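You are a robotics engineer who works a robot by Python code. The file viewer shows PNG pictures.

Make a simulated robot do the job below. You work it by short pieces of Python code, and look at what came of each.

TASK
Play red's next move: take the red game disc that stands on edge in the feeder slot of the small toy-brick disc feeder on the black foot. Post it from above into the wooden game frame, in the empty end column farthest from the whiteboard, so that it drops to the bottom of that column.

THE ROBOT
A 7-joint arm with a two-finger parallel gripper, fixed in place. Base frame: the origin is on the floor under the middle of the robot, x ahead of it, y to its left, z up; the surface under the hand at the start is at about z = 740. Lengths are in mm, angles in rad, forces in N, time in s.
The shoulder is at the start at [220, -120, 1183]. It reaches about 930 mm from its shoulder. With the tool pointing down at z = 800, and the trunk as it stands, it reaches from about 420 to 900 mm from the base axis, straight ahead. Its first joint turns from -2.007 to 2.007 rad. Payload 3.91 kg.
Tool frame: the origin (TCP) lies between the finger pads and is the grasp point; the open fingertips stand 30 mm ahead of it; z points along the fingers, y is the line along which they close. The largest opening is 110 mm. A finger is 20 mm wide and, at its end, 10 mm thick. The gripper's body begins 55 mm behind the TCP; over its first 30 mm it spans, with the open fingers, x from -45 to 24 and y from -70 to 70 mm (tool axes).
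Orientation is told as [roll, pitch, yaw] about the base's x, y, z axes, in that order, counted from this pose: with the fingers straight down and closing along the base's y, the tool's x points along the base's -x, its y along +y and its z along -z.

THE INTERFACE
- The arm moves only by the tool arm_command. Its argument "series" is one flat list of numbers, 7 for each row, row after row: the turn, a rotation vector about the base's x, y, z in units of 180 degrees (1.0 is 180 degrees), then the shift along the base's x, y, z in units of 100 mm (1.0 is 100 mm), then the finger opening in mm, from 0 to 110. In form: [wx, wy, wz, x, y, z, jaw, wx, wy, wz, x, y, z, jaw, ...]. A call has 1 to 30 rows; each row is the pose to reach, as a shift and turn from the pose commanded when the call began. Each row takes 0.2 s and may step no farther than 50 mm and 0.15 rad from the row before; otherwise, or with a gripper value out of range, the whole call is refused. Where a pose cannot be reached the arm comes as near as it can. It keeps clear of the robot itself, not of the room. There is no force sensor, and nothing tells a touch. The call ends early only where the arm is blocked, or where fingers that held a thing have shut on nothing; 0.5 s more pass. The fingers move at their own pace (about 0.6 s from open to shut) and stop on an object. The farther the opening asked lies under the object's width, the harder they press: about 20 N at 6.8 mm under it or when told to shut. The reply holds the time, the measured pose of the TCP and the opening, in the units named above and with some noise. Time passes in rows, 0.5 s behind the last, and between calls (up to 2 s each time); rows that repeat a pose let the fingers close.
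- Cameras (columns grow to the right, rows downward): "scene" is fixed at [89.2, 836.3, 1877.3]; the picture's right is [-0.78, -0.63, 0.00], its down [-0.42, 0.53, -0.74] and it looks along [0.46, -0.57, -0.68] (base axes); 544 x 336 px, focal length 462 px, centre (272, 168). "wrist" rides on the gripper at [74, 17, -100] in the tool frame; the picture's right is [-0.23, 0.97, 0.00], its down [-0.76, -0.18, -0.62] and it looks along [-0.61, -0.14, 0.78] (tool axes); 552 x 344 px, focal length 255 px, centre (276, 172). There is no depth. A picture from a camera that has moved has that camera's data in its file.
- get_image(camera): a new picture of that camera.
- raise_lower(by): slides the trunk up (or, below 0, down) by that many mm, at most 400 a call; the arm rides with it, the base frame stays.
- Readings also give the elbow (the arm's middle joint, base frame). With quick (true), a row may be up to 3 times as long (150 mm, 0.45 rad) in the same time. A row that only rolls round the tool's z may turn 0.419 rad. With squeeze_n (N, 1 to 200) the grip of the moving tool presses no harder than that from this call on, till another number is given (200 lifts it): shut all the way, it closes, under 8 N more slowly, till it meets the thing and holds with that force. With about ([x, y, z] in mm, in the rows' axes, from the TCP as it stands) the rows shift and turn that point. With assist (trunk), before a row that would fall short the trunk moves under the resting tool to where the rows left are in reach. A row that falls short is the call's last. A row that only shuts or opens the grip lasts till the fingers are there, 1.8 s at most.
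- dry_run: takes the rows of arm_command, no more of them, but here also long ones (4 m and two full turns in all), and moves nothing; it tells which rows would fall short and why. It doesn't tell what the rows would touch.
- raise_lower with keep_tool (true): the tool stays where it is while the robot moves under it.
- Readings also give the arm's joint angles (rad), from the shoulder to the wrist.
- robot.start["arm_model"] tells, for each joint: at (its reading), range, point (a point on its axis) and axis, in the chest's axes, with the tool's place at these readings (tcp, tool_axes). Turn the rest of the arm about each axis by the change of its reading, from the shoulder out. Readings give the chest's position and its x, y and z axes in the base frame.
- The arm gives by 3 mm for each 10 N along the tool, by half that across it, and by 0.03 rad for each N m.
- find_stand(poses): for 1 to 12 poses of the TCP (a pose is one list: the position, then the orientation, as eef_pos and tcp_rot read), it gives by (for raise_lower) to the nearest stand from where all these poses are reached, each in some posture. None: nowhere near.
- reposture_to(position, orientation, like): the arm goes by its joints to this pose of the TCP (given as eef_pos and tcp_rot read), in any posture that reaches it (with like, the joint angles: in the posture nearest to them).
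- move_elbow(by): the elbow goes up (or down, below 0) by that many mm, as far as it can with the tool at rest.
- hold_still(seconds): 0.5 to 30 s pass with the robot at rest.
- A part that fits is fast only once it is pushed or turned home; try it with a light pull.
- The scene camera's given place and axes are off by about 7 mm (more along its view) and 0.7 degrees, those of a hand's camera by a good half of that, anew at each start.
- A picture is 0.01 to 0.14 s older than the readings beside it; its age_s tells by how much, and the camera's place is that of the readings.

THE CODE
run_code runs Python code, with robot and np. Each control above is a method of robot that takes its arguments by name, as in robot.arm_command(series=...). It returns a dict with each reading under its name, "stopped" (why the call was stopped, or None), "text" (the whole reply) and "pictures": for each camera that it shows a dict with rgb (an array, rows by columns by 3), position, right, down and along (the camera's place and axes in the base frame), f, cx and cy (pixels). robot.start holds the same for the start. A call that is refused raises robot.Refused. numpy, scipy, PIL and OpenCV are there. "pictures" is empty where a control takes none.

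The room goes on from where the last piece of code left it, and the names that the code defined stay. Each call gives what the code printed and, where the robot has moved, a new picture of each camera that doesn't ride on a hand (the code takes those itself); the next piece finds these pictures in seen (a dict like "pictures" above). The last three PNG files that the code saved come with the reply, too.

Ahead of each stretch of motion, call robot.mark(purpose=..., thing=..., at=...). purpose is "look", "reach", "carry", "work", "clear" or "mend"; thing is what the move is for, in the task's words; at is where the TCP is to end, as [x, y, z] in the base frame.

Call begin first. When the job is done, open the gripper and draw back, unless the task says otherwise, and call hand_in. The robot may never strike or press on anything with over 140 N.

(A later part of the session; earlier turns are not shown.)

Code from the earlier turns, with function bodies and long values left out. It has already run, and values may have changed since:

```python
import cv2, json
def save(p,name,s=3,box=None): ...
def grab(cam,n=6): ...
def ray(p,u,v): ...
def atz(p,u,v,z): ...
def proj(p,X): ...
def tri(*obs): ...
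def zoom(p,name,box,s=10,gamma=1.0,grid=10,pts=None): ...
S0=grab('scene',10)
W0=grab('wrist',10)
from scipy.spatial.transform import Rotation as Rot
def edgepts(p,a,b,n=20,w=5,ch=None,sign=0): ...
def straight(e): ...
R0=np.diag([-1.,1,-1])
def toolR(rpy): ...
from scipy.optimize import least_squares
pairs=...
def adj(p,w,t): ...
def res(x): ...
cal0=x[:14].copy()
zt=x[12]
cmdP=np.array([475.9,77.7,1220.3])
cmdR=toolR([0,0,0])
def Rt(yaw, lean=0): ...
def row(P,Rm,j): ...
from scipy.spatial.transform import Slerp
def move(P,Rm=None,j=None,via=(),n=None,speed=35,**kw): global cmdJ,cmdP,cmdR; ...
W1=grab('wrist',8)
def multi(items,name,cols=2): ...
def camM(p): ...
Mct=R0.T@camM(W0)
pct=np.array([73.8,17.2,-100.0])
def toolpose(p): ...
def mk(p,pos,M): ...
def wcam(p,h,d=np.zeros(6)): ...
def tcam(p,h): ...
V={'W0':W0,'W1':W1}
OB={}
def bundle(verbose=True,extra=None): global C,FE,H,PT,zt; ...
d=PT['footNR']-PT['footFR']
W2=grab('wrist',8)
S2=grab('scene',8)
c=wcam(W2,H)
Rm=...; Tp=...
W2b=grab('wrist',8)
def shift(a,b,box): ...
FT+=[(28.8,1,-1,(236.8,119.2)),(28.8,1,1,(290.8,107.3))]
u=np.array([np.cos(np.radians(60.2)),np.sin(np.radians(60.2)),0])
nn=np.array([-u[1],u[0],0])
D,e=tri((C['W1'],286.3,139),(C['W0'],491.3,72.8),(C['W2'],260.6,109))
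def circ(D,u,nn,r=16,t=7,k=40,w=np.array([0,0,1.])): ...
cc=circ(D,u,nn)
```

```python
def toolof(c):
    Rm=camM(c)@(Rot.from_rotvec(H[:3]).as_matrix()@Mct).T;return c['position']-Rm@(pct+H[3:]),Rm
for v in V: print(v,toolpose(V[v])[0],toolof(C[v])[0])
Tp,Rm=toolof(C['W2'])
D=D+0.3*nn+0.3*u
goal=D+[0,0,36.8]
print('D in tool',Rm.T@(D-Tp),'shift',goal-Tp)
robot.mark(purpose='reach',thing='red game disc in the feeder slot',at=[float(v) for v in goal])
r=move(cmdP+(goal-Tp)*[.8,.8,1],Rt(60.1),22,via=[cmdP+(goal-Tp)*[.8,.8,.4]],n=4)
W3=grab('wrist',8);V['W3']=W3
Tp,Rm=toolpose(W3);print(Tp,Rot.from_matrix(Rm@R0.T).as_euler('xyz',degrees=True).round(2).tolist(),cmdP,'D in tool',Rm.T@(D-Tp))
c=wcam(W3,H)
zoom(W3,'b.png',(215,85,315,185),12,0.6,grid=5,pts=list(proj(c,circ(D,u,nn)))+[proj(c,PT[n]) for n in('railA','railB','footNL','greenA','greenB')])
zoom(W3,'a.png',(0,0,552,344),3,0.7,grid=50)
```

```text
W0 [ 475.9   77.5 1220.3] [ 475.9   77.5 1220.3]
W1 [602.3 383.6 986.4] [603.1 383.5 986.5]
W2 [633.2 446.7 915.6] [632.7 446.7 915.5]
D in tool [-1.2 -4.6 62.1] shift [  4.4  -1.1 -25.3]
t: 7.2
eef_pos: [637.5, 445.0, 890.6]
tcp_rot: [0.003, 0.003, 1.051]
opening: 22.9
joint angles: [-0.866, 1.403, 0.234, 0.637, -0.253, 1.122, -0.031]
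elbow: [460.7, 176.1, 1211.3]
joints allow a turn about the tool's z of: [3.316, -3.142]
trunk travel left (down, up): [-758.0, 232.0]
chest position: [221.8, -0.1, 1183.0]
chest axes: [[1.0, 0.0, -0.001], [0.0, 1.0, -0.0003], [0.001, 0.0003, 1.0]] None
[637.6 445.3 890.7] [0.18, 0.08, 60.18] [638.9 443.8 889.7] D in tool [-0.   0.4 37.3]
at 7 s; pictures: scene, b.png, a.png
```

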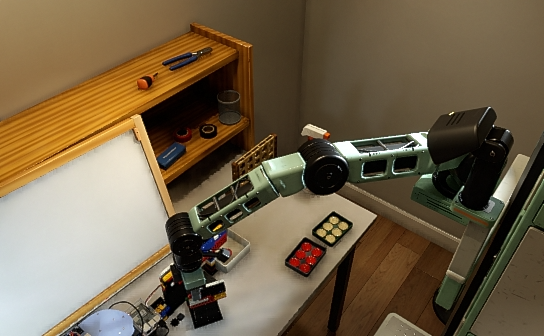

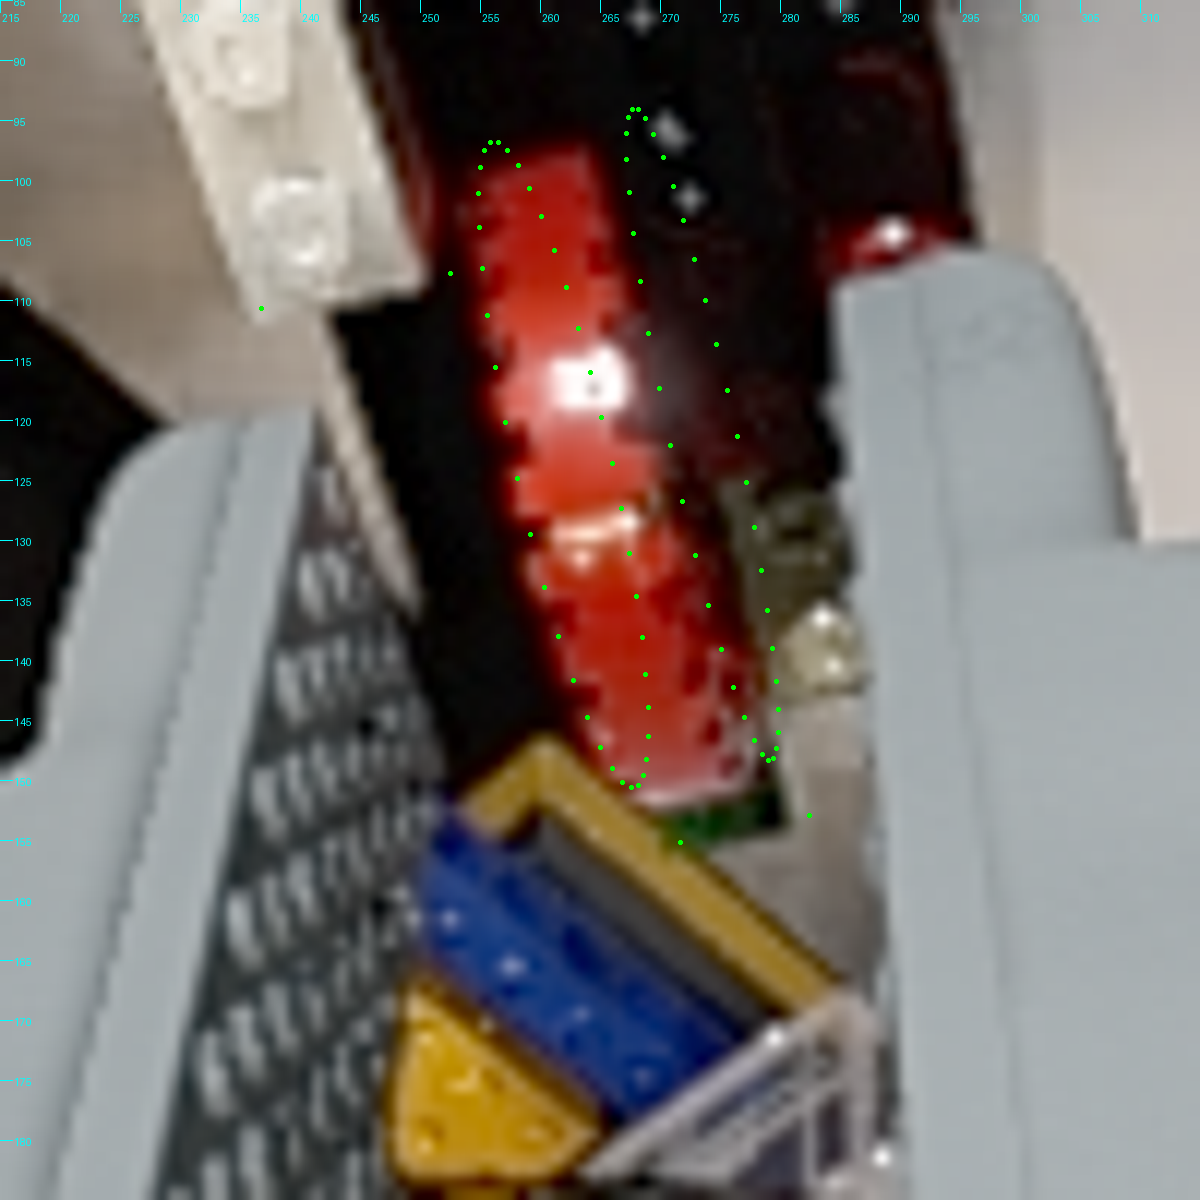

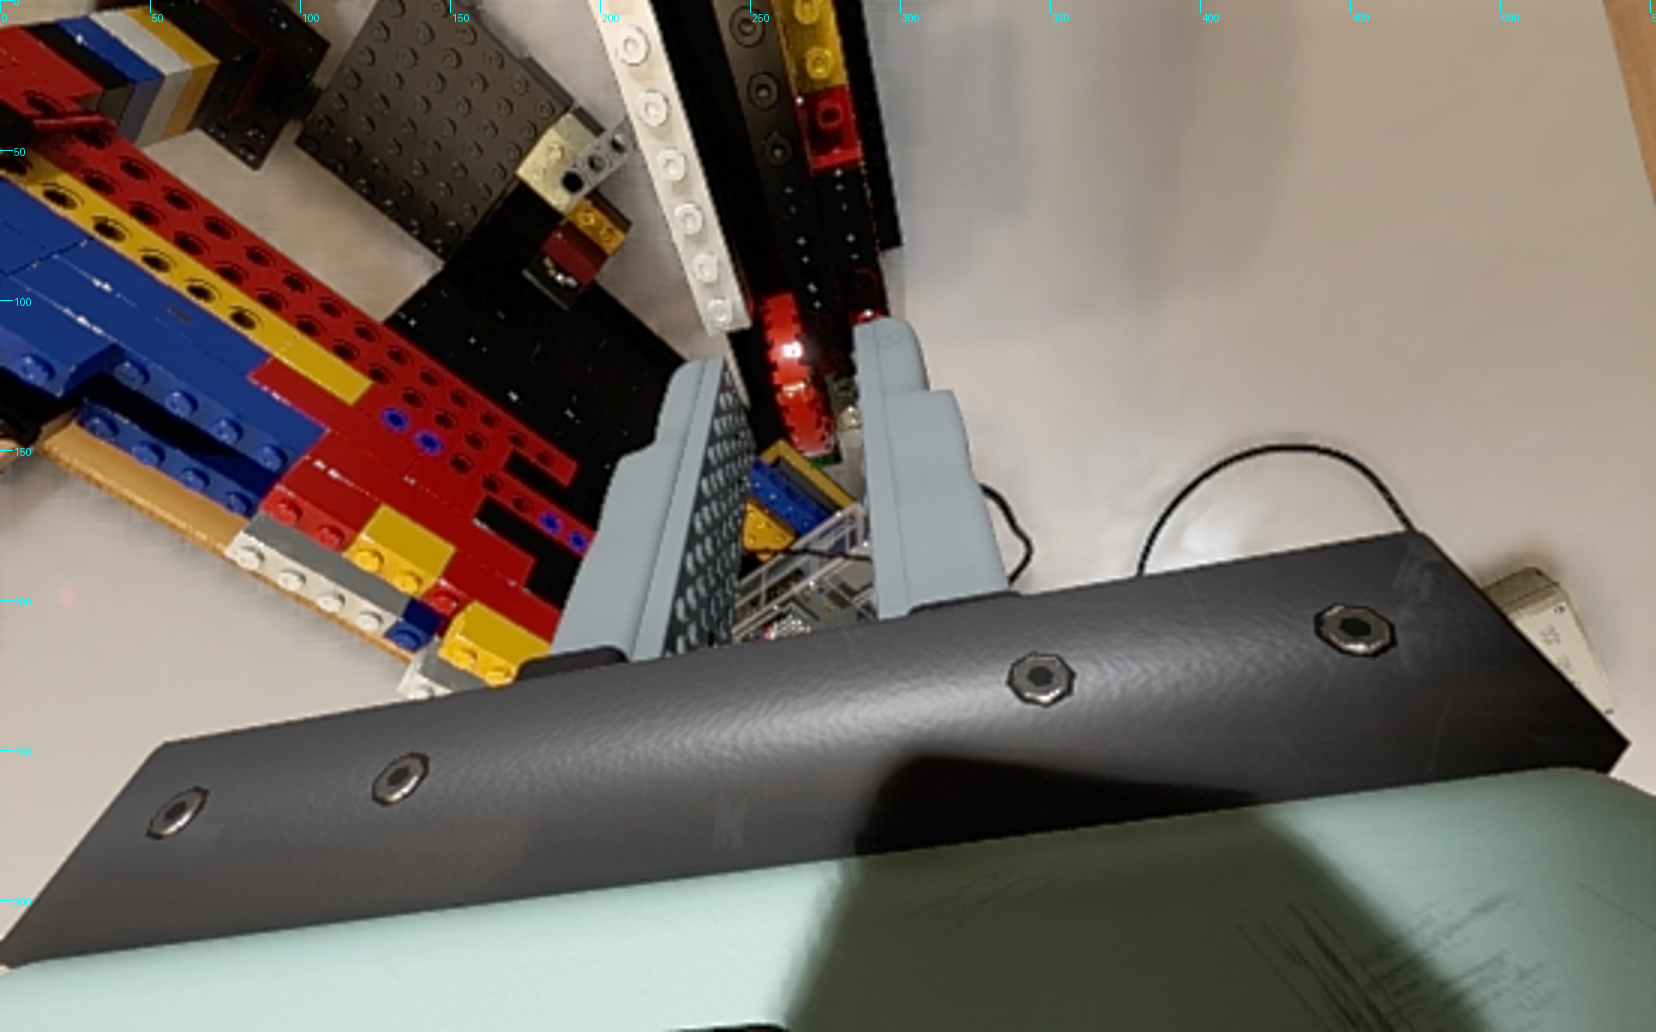

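```python
P=cmdP+[0,0,-1.0]-0.4*nn
r=robot.arm_command(series=[float(v) for v in row(P,cmdR,16)+row(P,cmdR,0)],squeeze_n=20);cmdP=P;cmdJ=0;print(r['text'],r['stopped'])
W4=grab('wrist',8)
Tp,Rm=toolpose(W4);print(Tp,Rot.from_matrix(Rm@R0.T).as_euler('xyz',degrees=True).round(2).tolist(),cmdP,'D in tool',Rm.T@(D-Tp))
print(shift(W3,W4,(195,5,290,80)),shift(W3,W4,(20,20,170,150)))
zoom(W4,'b.png',(215,85,315,185),12,0.6,grid=5)
S4=grab('scene',8);zoom(S4,'c.png',(165,250,240,330),12,0.6,grid=5)
```

```text
t: 7.9
eef_pos: [636.2, 443.6, 889.5]
tcp_rot: [0.001, -0.003, 1.051]
opening: 5.6
joint angles: [-0.862, 1.386, 0.232, 0.677, -0.255, 1.093, -0.026]
elbow: [459.1, 180.5, 1217.3]
joints allow a turn about the tool's z of: [3.316, -3.142]
trunk travel left (down, up): [-758.0, 232.0]
chest position: [221.7, -0.1, 1183.0]
chest axes: [[1.0, 0.0, -0.001], [0.0, 1.0, -0.0003], [0.001, 0.0003, 1.0]] None
[636.4 442.5 889.5] [-0.04, -0.17, 60.17] [639.3 443.6 888.7] D in tool [-2.9  1.  36.1]
[1.9500000476837158, 2.5999999046325684] [1.5299999713897705, 1.8899999856948853]
at 8 s; pictures: scene, b.png, c.png
```

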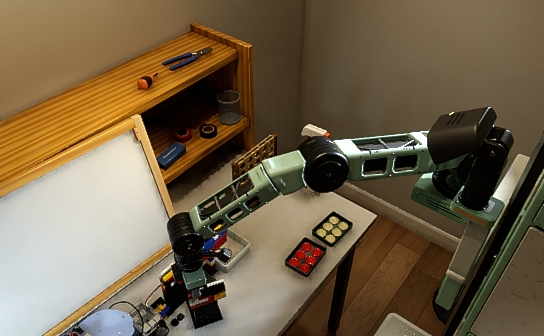

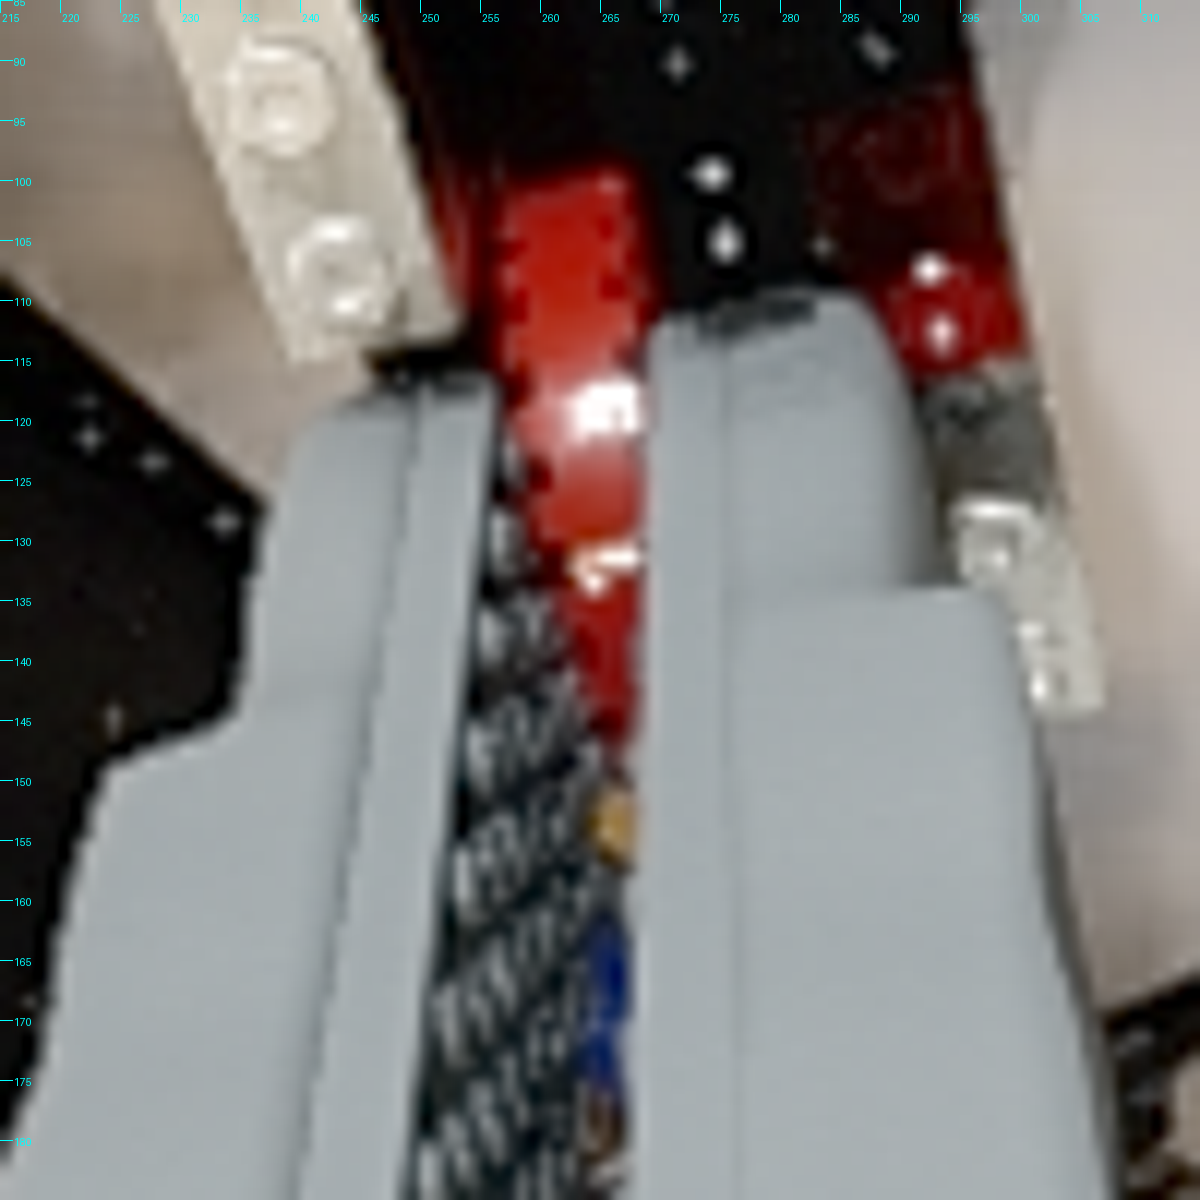

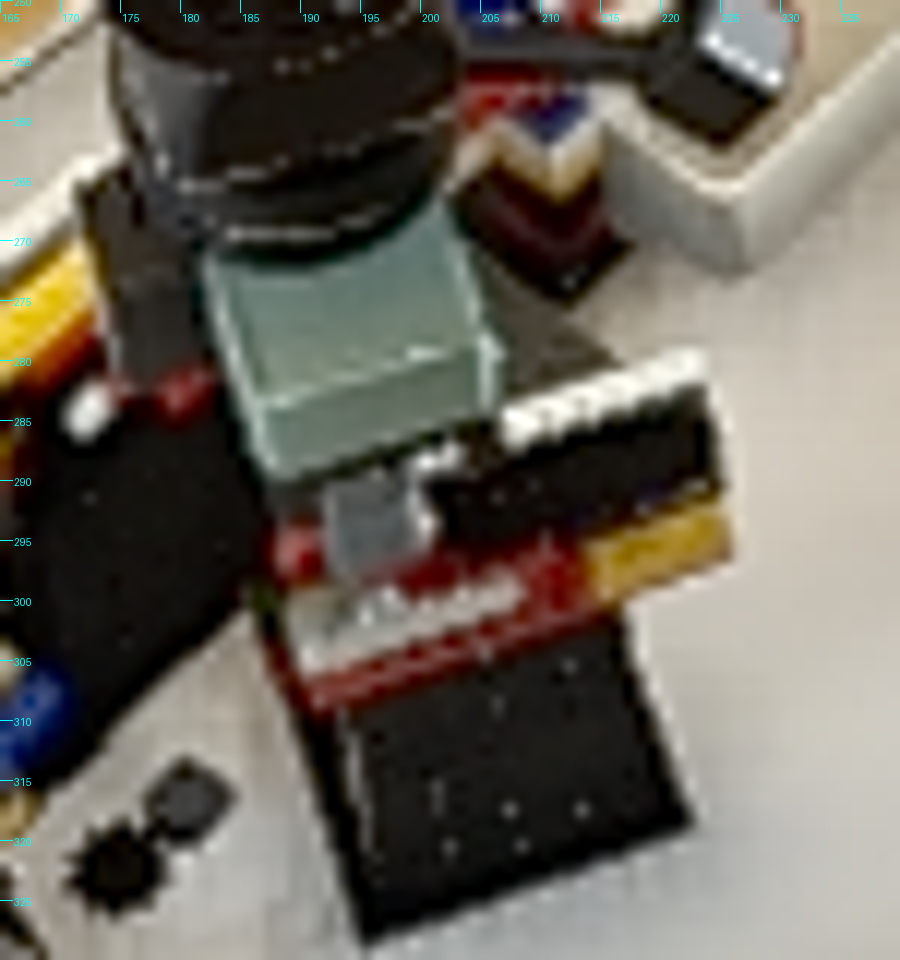

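```python
Sc=C['S'];Wc=C['W0']
for k,a in {'base near':(247.5,211.5),'base far':(284.5,179),'base back':(226,198.5),'shelf post':(248,151),'wb':(184.5,243)}.items(): print(k,atz(Sc,*a,zt))
print(atz(Wc,295,150.3,zt),atz(Wc,222,164.5,zt+20))
for z in (910,920,925,930): print(z,atz(Sc,235,163.5,z),atz(Sc,273.7,134.5,z),atz(Sc,269,138,z))
print('ramp top',tri((Sc,221,226),(C['W1'],23,62)))
print('bottle head',tri((Sc,306,125),(Wc,176,222)))
print(robot.dry_run(series=[float(v) for v in row(cmdP+[0,0,50],cmdR,0)+row([680,330,1030],Rt(68),0)+row([815,-85,1030],Rt(90),0)+row([838,-112,960],Rt(90),0)])['text'])
```

```text
base near [792.1  64.3 742.1]
base far [ 792.4 -140.6  742.1]
base back [889.9  65.7 742.1]
shelf post [ 998.3 -175.3  742.1]
wb [858.3 291.1 742.1]
[793.6  65.5 742.1] [ 779.6 -135.3  762.1]
910 [856.2  44.9 910. ] [ 853.9 -151.9  910. ] [ 854.3 -126.5  910. ]
920 [848.4  52.9 920. ] [ 846.1 -141.9  920. ] [ 846.5 -116.8  920. ]
925 [844.4  56.8 925. ] [ 842.2 -136.9  925. ] [ 842.5 -111.9  925. ]
930 [840.5  60.8 930. ] [ 838.2 -131.9  930. ] [ 838.6 -107.   930. ]
ramp top (array([729.1, 246.9, 881. ]), [array([ 0. , -0.3]), array([1.3, 0. ])])
bottle head (array([ 741. , -178.7,  988.5]), [array([-0. ,  0.3]), array([-0.2,  0.4])])
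every row is in reach
at 8 s; pictures: scene
```

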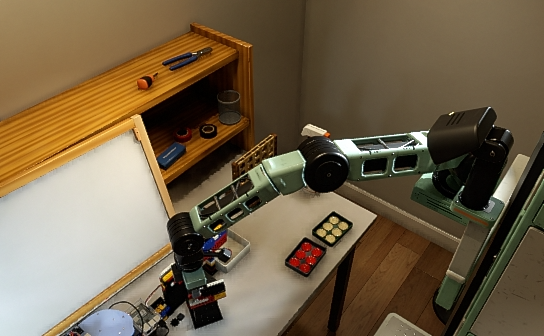

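```python
robot.mark(purpose='carry',thing='red game disc, to the end column farthest from the whiteboard',at=[841,-112,966])
P0=cmdP.copy();Rs=cmdR.copy();Pe=np.array([818,-88,1022.]);Re=Rt(89.8)
s=[]
for dz in(3,11,24,42): s+=row(P0+[0,0,dz],Rs,0)
ctrl=np.array([P0+[0,0,42],P0+[0,0,190],[740,130,1060],Pe])
def bez(q,t):
    while len(q)>1:q=q[:-1]*(1-t)+q[1:]*t
    return q[0]
tt=np.linspace(0,1,400);cur=np.array([bez(ctrl,t) for t in tt]);L=np.r_[0,np.cumsum(np.linalg.norm(np.diff(cur,axis=0),axis=1))]
st=np.array([22,27,32,36,39]+[41]*9+[39,35,30,24,17,10,4.]);fr=np.cumsum(st)/st.sum();print(L[-1],st.max()*L[-1]/st.sum())
sl=Slerp([0,1],Rot.from_matrix([Rs,Re]))
for f in fr:
    f=min(f,1);s+=row(bez(ctrl,np.interp(f*L[-1],L,tt)),sl(min(1,3*f*f-2*f**3)).as_matrix(),0)
r=robot.arm_command(series=[float(v) for v in s]);cmdP,cmdR=Pe,Re;print(r['text'],r['stopped'])
W5=grab('wrist',8);S5=grab('scene',8)
Tp,Rm=toolpose(W5);print(Tp,Rot.from_matrix(Rm@R0.T).as_euler('xyz',degrees=True).round(2).tolist(),cmdP)
zoom(W5,'a.png',(0,0,552,344),3,0.7,grid=50)
zoom(W5,'b.png',(170,10,310,150),9,0.7)
```

```text
616.6369575810069 36.962156814066205
t: 13.9
eef_pos: [819.5, -85.7, 1022.3]
tcp_rot: [0.003, 0.002, 1.566]
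opening: 5.6
joint angles: [0.155, 0.871, 0.356, 1.401, -0.344, 0.93, -1.278]
elbow: [534.5, -158.3, 1403.4]
joints allow a turn about the tool's z of: [5.061, -2.094]
trunk travel left (down, up): [-758.0, 232.0]
chest position: [221.3, -0.1, 1182.5]
chest axes: [[1.0, 0.0, -0.0012], [0.0, 1.0, 0.0005], [0.0012, -0.0005, 1.0]] None
[ 817.4  -87.  1021.8] [0.0, 0.12, 89.83] [ 818.  -88. 1022.]
at 14 s; pictures: scene, a.png, b.png
```

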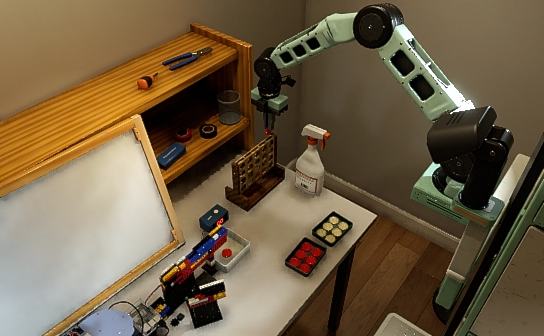

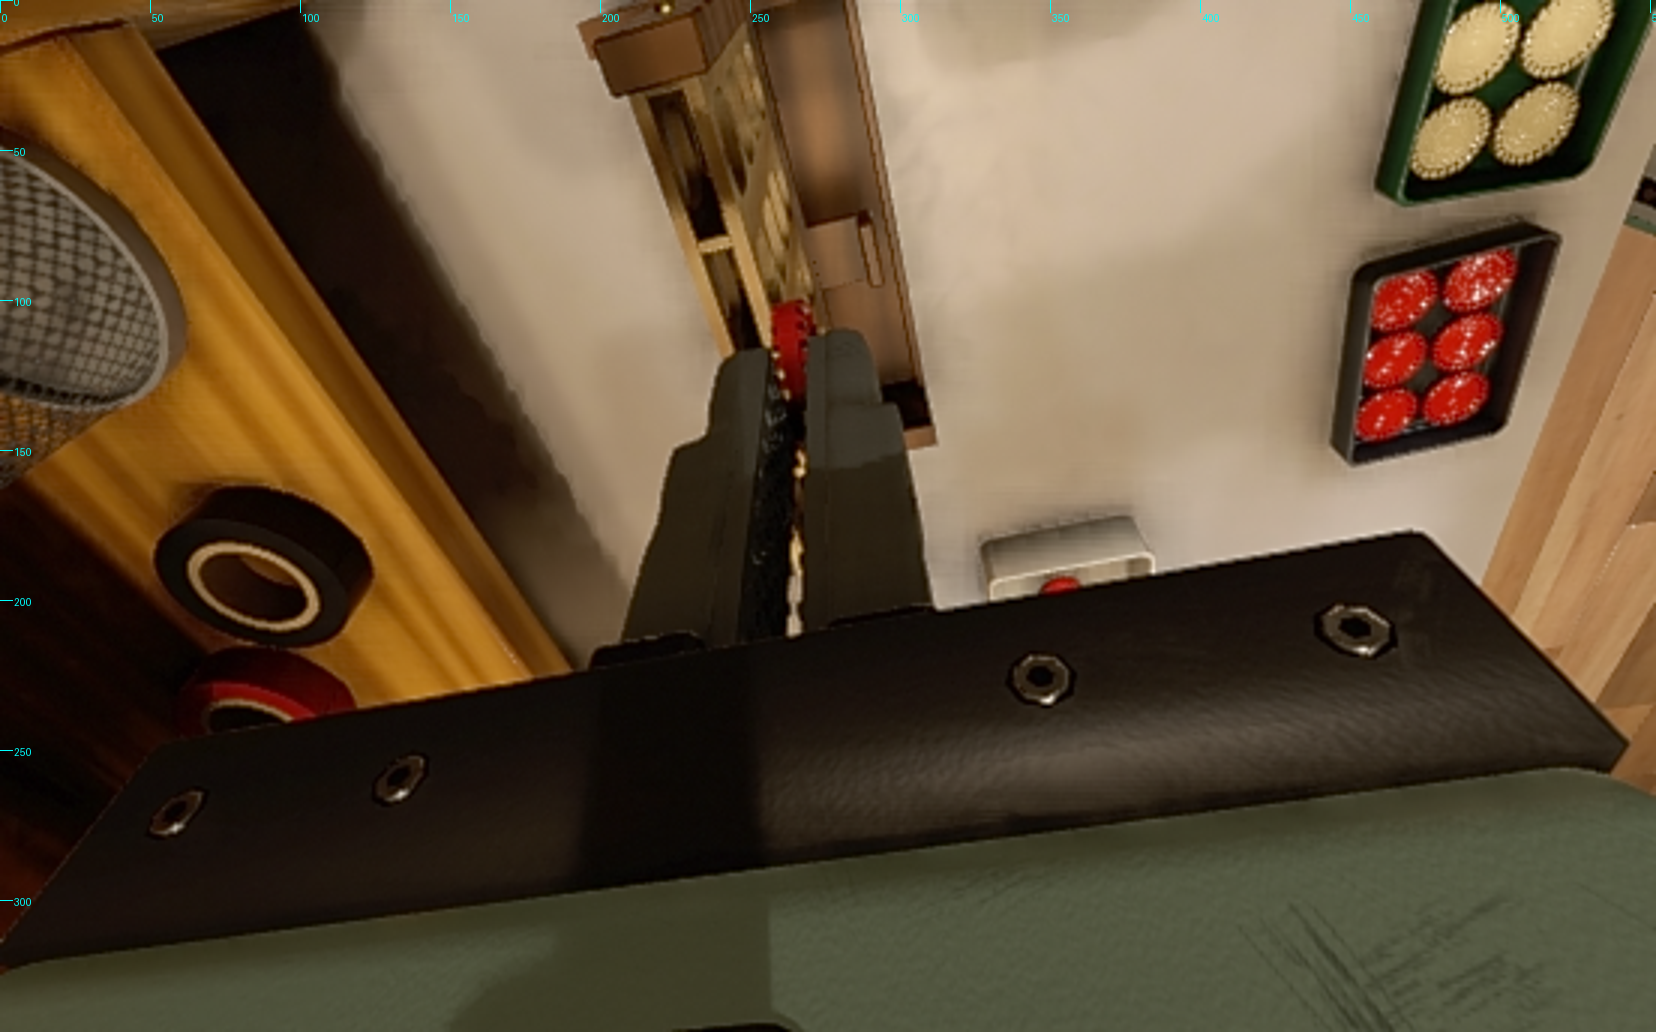

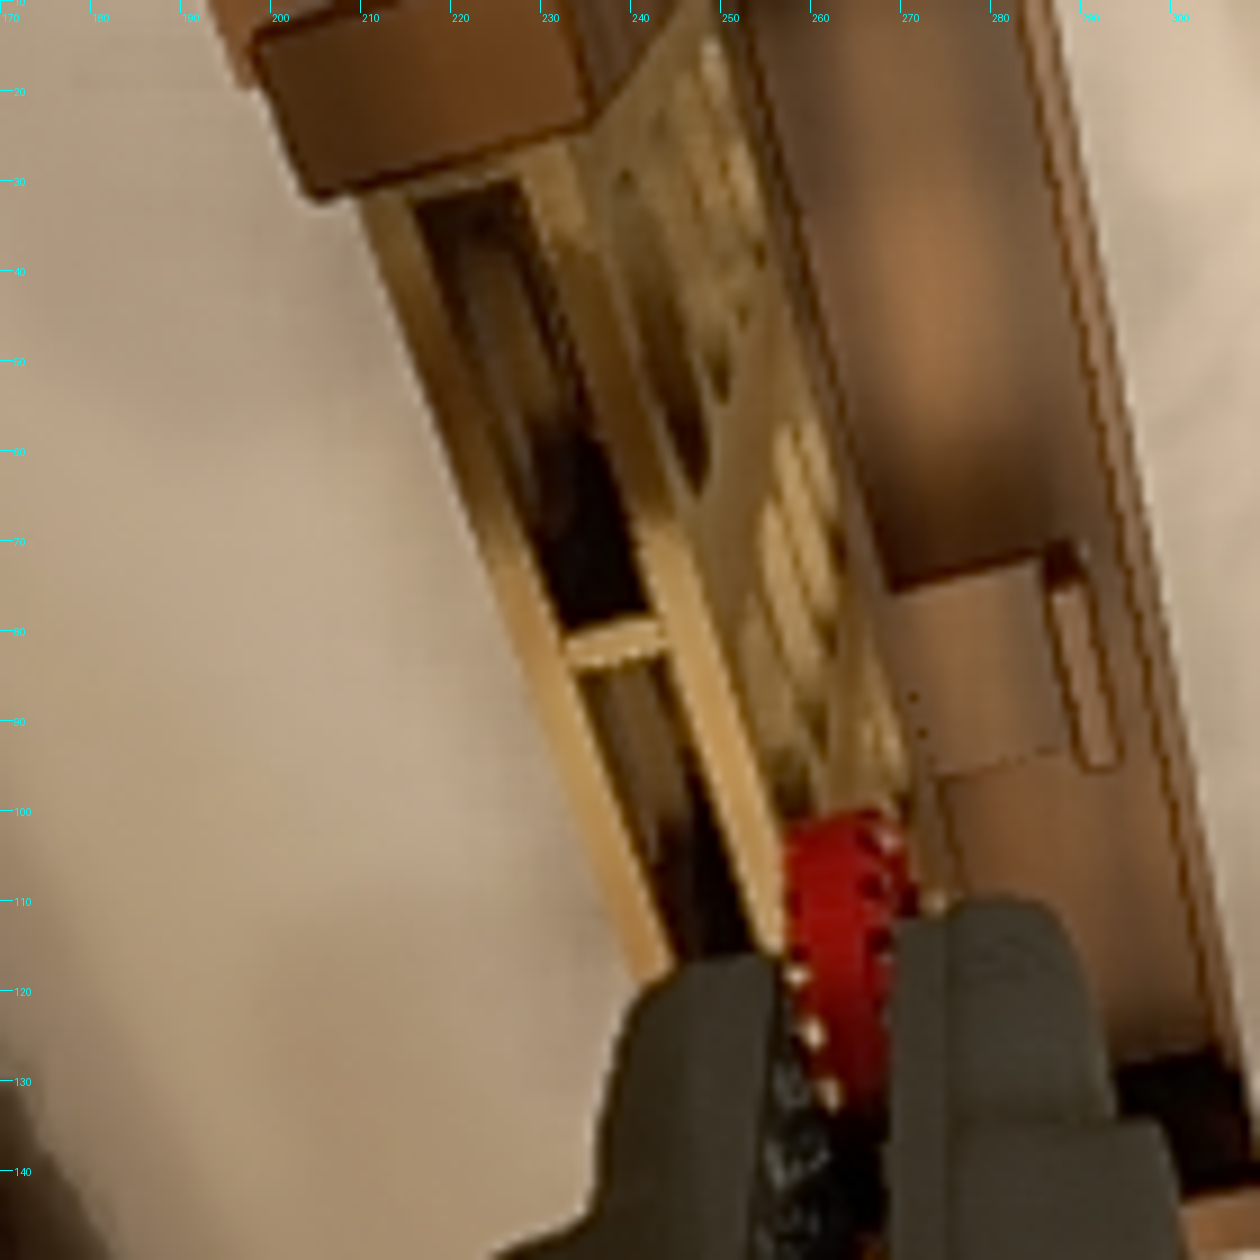

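```python
def fitline(e):
    for _ in range(2):
        c=e.mean(0);vt=np.linalg.svd(e-c)[2];r=(e-c)@vt[1];e=e[np.abs(r)<=max(.25,2*r.std())]
    c=e.mean(0);vt=np.linalg.svd(e-c)[2];return np.r_[vt[1],-c@vt[1]]
def isect(a,b):
    x=np.cross(a,b);return x[:2]/x[2]
def slotcorners(p,cs,w=1.8):
    cs=np.array(cs,float);ls=[]
    for i in range(4):
        a,b=cs[i],cs[(i+1)%4];m=2.5/np.linalg.norm(b-a)
        ls.append(fitline(edgepts(p,a+(b-a)*m,b-(b-a)*m,n=16,w=w,sign=-1)))
    return np.array([isect(ls[i-1],ls[i]) for i in range(4)])
k5=slotcorners(W5,[(215.7,32.5),(227.6,29.5),(242.5,78),(232.3,80.3)]);print(k5)
c=wcam(W5,H)
for z in(920,925,930):
    q=np.array([atz(c,*k,z) for k in k5]);print(z,q.mean(0),np.linalg.norm(q-np.roll(q,-1,0),axis=1),np.linalg.norm(atz(c,238.7,84,z)-q[:2].mean(0)))
for a,b,sg in[((211,36),(240,116),0),((217,36),(243.5,113),0),((229,34),(253,113),0)]:
    e=edgepts(W5,a,b,n=40,w=2);l=fitline(e);e=np.array([isect(l,[0,1,-v]) for v in(35,115)])
    q=np.array([atz(c,*k,925) for k in e]);d=q[1]-q[0];print(q,np.degrees(np.arctan2(d[1],d[0])))
print(tri((c,*k5.mean(0)+[.8,2.5]),(Sc,269,138)),tri((c,217.5,20.5),(Sc,273.7,134.7)),tri((c,238.2,81.5),(Sc,265.8,141)))
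print('base corner',atz(c,312.5,148,zt+35), 'disc',[atz(c,*k,zt+10) for k in[(468,99.5),(494,93),(465,120),(489.5,114.3),(462.3,138),(485.3,132.7),(483.7,45.7),(512.3,40.7)]],[PT['p%d'%i] for i in(8,9,10,11,12,13,6,7)])
tc=tcam(W0,H);ex,ey,ez=np.eye(3)
multi([(W5,(200,15,260,95),8,k5),(W5,(245,92,285,142),13,proj(tc,circ(np.array([-2.5,0,36.2]),ex,ey,w=ez)))],'a.png')
zoom(S5,'c.png',(225,85,300,190),11,0.6,grid=5)
```

```text
[[215.4  32.6]
 [227.8  29.7]
 [243.2  78.1]
 [232.3  81.1]]
920 [ 840.3 -113.9  920. ] [ 9.1 34.2  9.  34.8] 37.96313470762782
925 [ 839.2 -115.   925. ] [ 8.9 33.3  8.8 34. ] 37.01799771119587
930 [ 838.1 -116.   930. ] [ 8.6 32.5  8.6 33.1] 36.07286071476395
[[ 847.7 -131.4  925. ]
 [ 847.5  -70.1  925. ]] 90.14289272834492
[[ 843.8 -130.4  925. ]
 [ 843.4  -69.1  925. ]] 90.37467831642297
[[ 834.8 -128.3  925. ]
 [ 834.9  -67.1  925. ]] 89.92064571036627
(array([ 841.2, -113.1,  924.1]), [array([-1.9,  1.9]), array([0.5, 0.2])]) (array([ 841.2, -137.6,  923.7]), [array([-1.3,  1.5]), array([0.3, 0.1])]) (array([841.1, -95.2, 922.4]), [array([-1.4,  1.3]), array([0.4, 0.2])])
base corner [788.9  76.1 777.1] disc [array([546.5,  61.4, 752.1]), array([510.8,  59.6, 752.1]), array([543.4,  97.2, 752.1]), array([507.8,  95.6, 752.1]), array([540.5, 132.1, 752.1]), array([505.3, 130.1, 752.1]), array([543. , -14.5, 752.1]), array([507.7, -12.3, 752.1])] [array([546.7,  65.1, 751.9]), array([510. ,  63.2, 752. ]), array([543.3, 101.1, 752. ]), array([506.8,  98.8, 751.9]), array([540.5, 135.9, 752.2]), array([503.8, 134.1, 752. ]), array([542.5, -10.2, 752. ]), array([506.4,  -8.1, 752. ])]
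at 14 s; pictures: a.png, c.png
```

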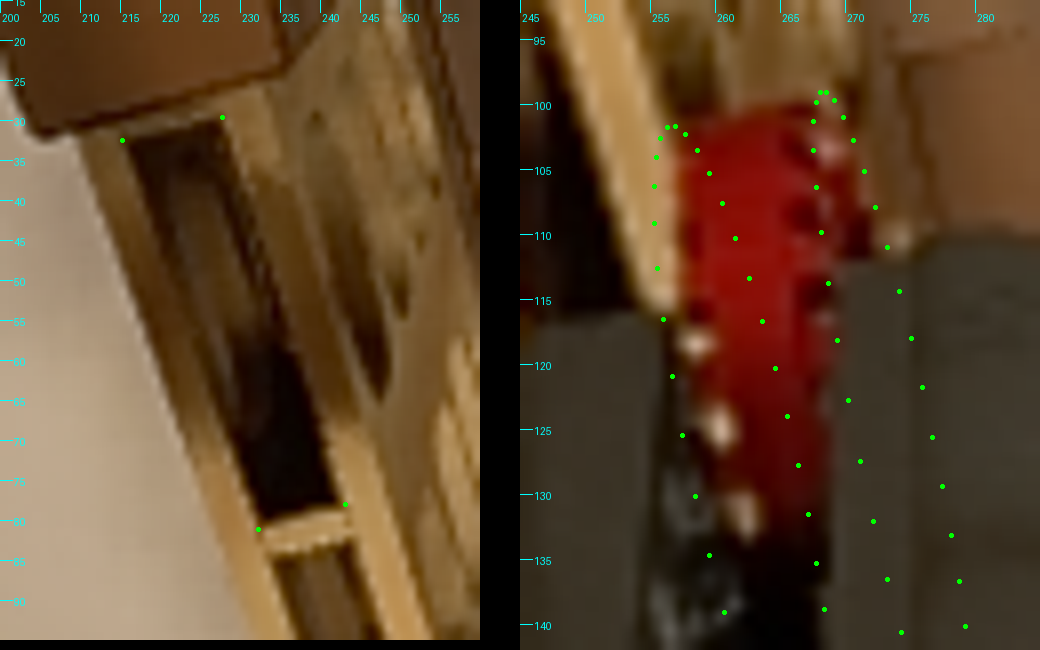

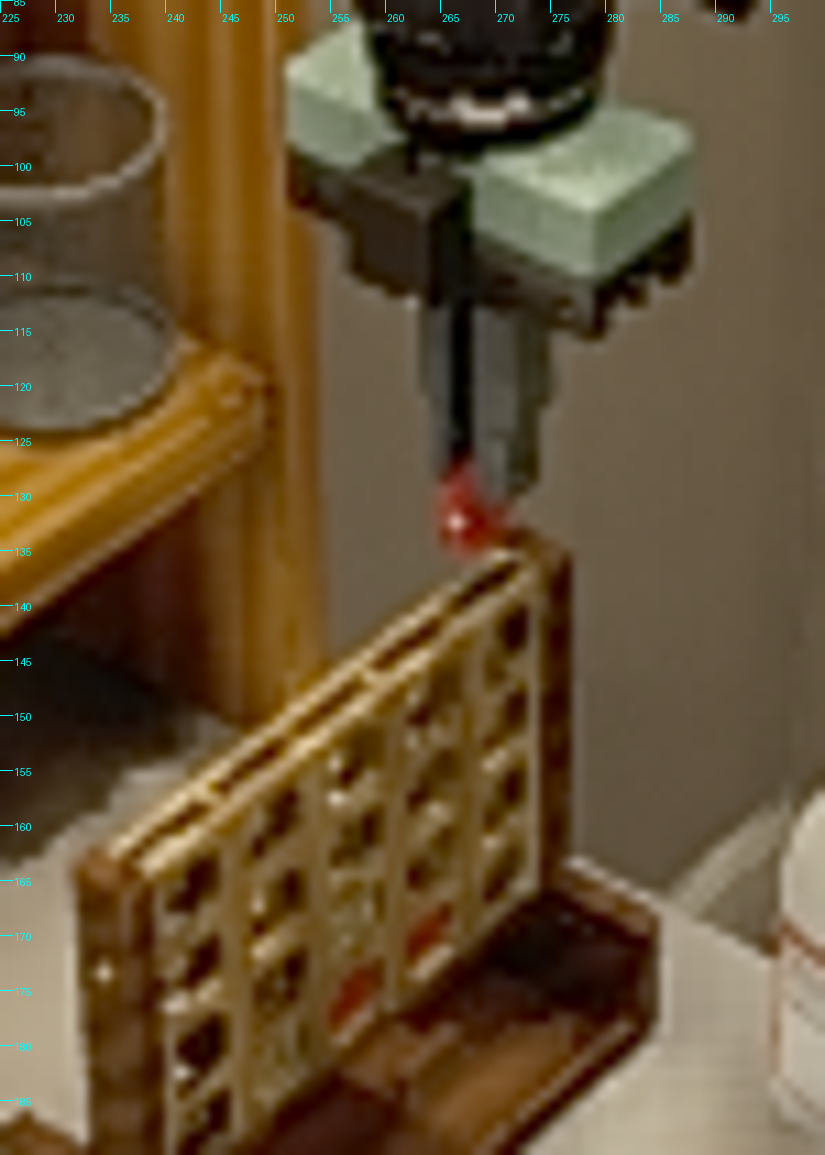

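```python
V['W5']=W5
for i,k in zip((8,9,10,11,12,13,6,7),[(468,99.5),(494,93),(465,120),(489.5,114.3),(462.3,138),(485.3,132.7),(483.7,45.7),(512.3,40.7)]): OB['p%d'%i][0]['W5']=k
OB['post']=({'W5':(217.5,20.5),'S':(273.7,134.7)},None)
OB['div']=({'W5':(238.2,81.5),'S':(265.6,141)},None)
for n,uv in {'footNL':(300.7,81.5),'railA':(235.8,112.2),'railB':(251,109.2),'greenB':(280.8,153.8),'beamhole':(190.7,60.3),'plate2':(98,47.7),'tanstud':(283.5,139.3)}.items(): OB[n][0]['W3']=uv
FT+=[(22.9,1,-1,(241.2,118.7)),(22.9,1,1,(284.4,108.9))]
bundle()
for z in(920,925,930):
    q=np.array([atz(C['W5'],*k,z) for k in k5]);print(z,q.mean(0))
for v in V: print(v,toolpose(V[v])[0],toolof(C[v])[0])
```

```text
cost 32.93517849308164 S [-0.52, 0.06, -0.16] [-15.    5.6  22.9] H [-0.36, 0.0, 0.11] [-5.6  3.3  1. ] [740.    8.9   0.8   9.9  30. ]
[[0.5, -0.1], [0.2, 0.3], [0.1, 0.3], [0.2, -0.4], [-0.7, 0.3], [0.8, 0.0], [-0.1, -0.1], [-0.6, 0.2], [-0.8, 0.2], [0.1, -0.4], [0.3, -0.2]]
p1 [725.3 236.9 747. ] [[-0.2, -0.2], [0.0, 0.2], [0.1, -0.1]]
footNR [584.1 406.5 739.9] [[-0.1, 0.1], [0.2, 0.2], [-0.0, -0.2]]
footFR [645.7 371.1 740.1] [[-0.2, 0.3], [0.2, -0.0]]
footFL [686.9 441.  738.5] [[-0.1, 0.4], [0.4, 0.1], [-0.0, -0.1]]
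footNL [624.6 476.6 738.2] [[0.1, -0.2], [0.1, 0.0], [-0.1, 0.1], [-0.1, -0.1]]
railA [640.2 425.  864.8] [[0.1, -0.1], [0.1, -0.2], [0.1, 0.2], [-0.2, -0.1]]
railB [633.1 429.4 865. ] [[0.1, -0.1], [-0.0, -0.1], [-0.0, 0.1], [-0.0, -0.1]]
whiteA [632.3 475.9 844.1] [[-0.0, 0.0], [0.0, -0.0]]
whiteB [637.2 467.4 850.8] [[0.2, -0.1], [-0.1, -0.3], [-0.0, 0.1]]
yelend [603.8 410.2 845.6] [[0.1, -0.7], [-0.3, 0.0]]
plate [667.5 330.8 740. ] [[-0.0, -0.2], [-0.1, 0.1]]
blackend [656.5 452.7 849.9] [[-0.3, 0.4], [0.2, -0.2]]
greenA [654.  465.6 849. ] [[-0.1, 0.1], [0.0, -0.0]]
greenB [647.4 468.9 849.6] [[-0.2, 0.2], [-0.0, -0.1], [0.1, -0.1]]
tanstud [639.1 462.4 848.7] [[-0.5, -0.0], [-0.0, -0.2], [0.3, 0.2]]
whstud [630.9 464.8 854.3] [[-0.1, 0.1], [0.1, -0.0]]
beamhole [671.4 392.  776.1] [[-0.1, 0.1], [-0.0, -0.0], [0.1, -0.0]]
div [839.9 -95.9 922.6] [[-0.0, 0.0], [0.3, 0.1]]
920 [ 840.4 -113.9  920. ]
925 [ 839.3 -114.9  925. ]
930 [ 838.2 -115.9  930. ]
W0 [ 475.9   77.5 1220.3] [ 475.8   77.5 1220.3]
W1 [602.3 383.6 986.4] [603.4 383.4 986.4]
W2 [633.2 446.7 915.6] [633.2 446.7 915.6]
W3 [637.6 445.3 890.7] [637.  445.3 890.7]
W5 [ 817.4  -87.  1021.8] [ 817.5  -86.8 1021.8]
at 14 s; pictures: none, as the robot has not moved
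```

```python
robot.mark(purpose='carry',thing='red game disc, to the end column farthest from the whiteboard',at=[840,-117,960])
r=move([840.3,-117.3,985],Rt(90.1),0,via=[[838,-114,1008]],n=5)
W6=grab('wrist',8);S6=grab('scene',8)
Tp,Rm=toolpose(W6);print(Tp,Rot.from_matrix(Rm@R0.T).as_euler('xyz',degrees=True).round(2).tolist(),cmdP)
c=wcam(W6,H);q=np.array([atz(C['W5'],*k,923) for k in k5]);print(proj(c,q))
zoom(W6,'a.png',(0,0,552,344),3,0.7,grid=50)
zoom(W6,'b.png',(215,45,305,135),13,0.6,grid=5,pts=proj(c,q))
zoom(S6,'c.png',(225,85,300,190),11,0.6,grid=5)
```

```text
t: 15.1
eef_pos: [838.9, -116.9, 984.5]
tcp_rot: [0.005, 0.0, 1.566]
opening: 5.6
joint angles: [0.185, 0.976, 0.34, 1.307, -0.358, 0.922, -1.333]
elbow: [552.6, -169.9, 1368.6]
joints allow a turn about the tool's z of: [5.061, -1.92]
trunk travel left (down, up): [-758.0, 232.0]
chest position: [221.4, -0.2, 1182.5]
chest axes: [[1.0, 0.0, -0.0013], [0.0, 1.0, 0.0006], [0.0013, -0.0006, 1.0]] None
[ 838.1 -116.3  983.8] [0.14, 0.08, 89.77] [ 840.3 -117.3  985. ]
[[252.4  86.5]
 [266.3  83.7]
 [278.6 129.9]
 [266.5 132.9]]
at 15 s; pictures: scene, a.png, b.png, c.png
```

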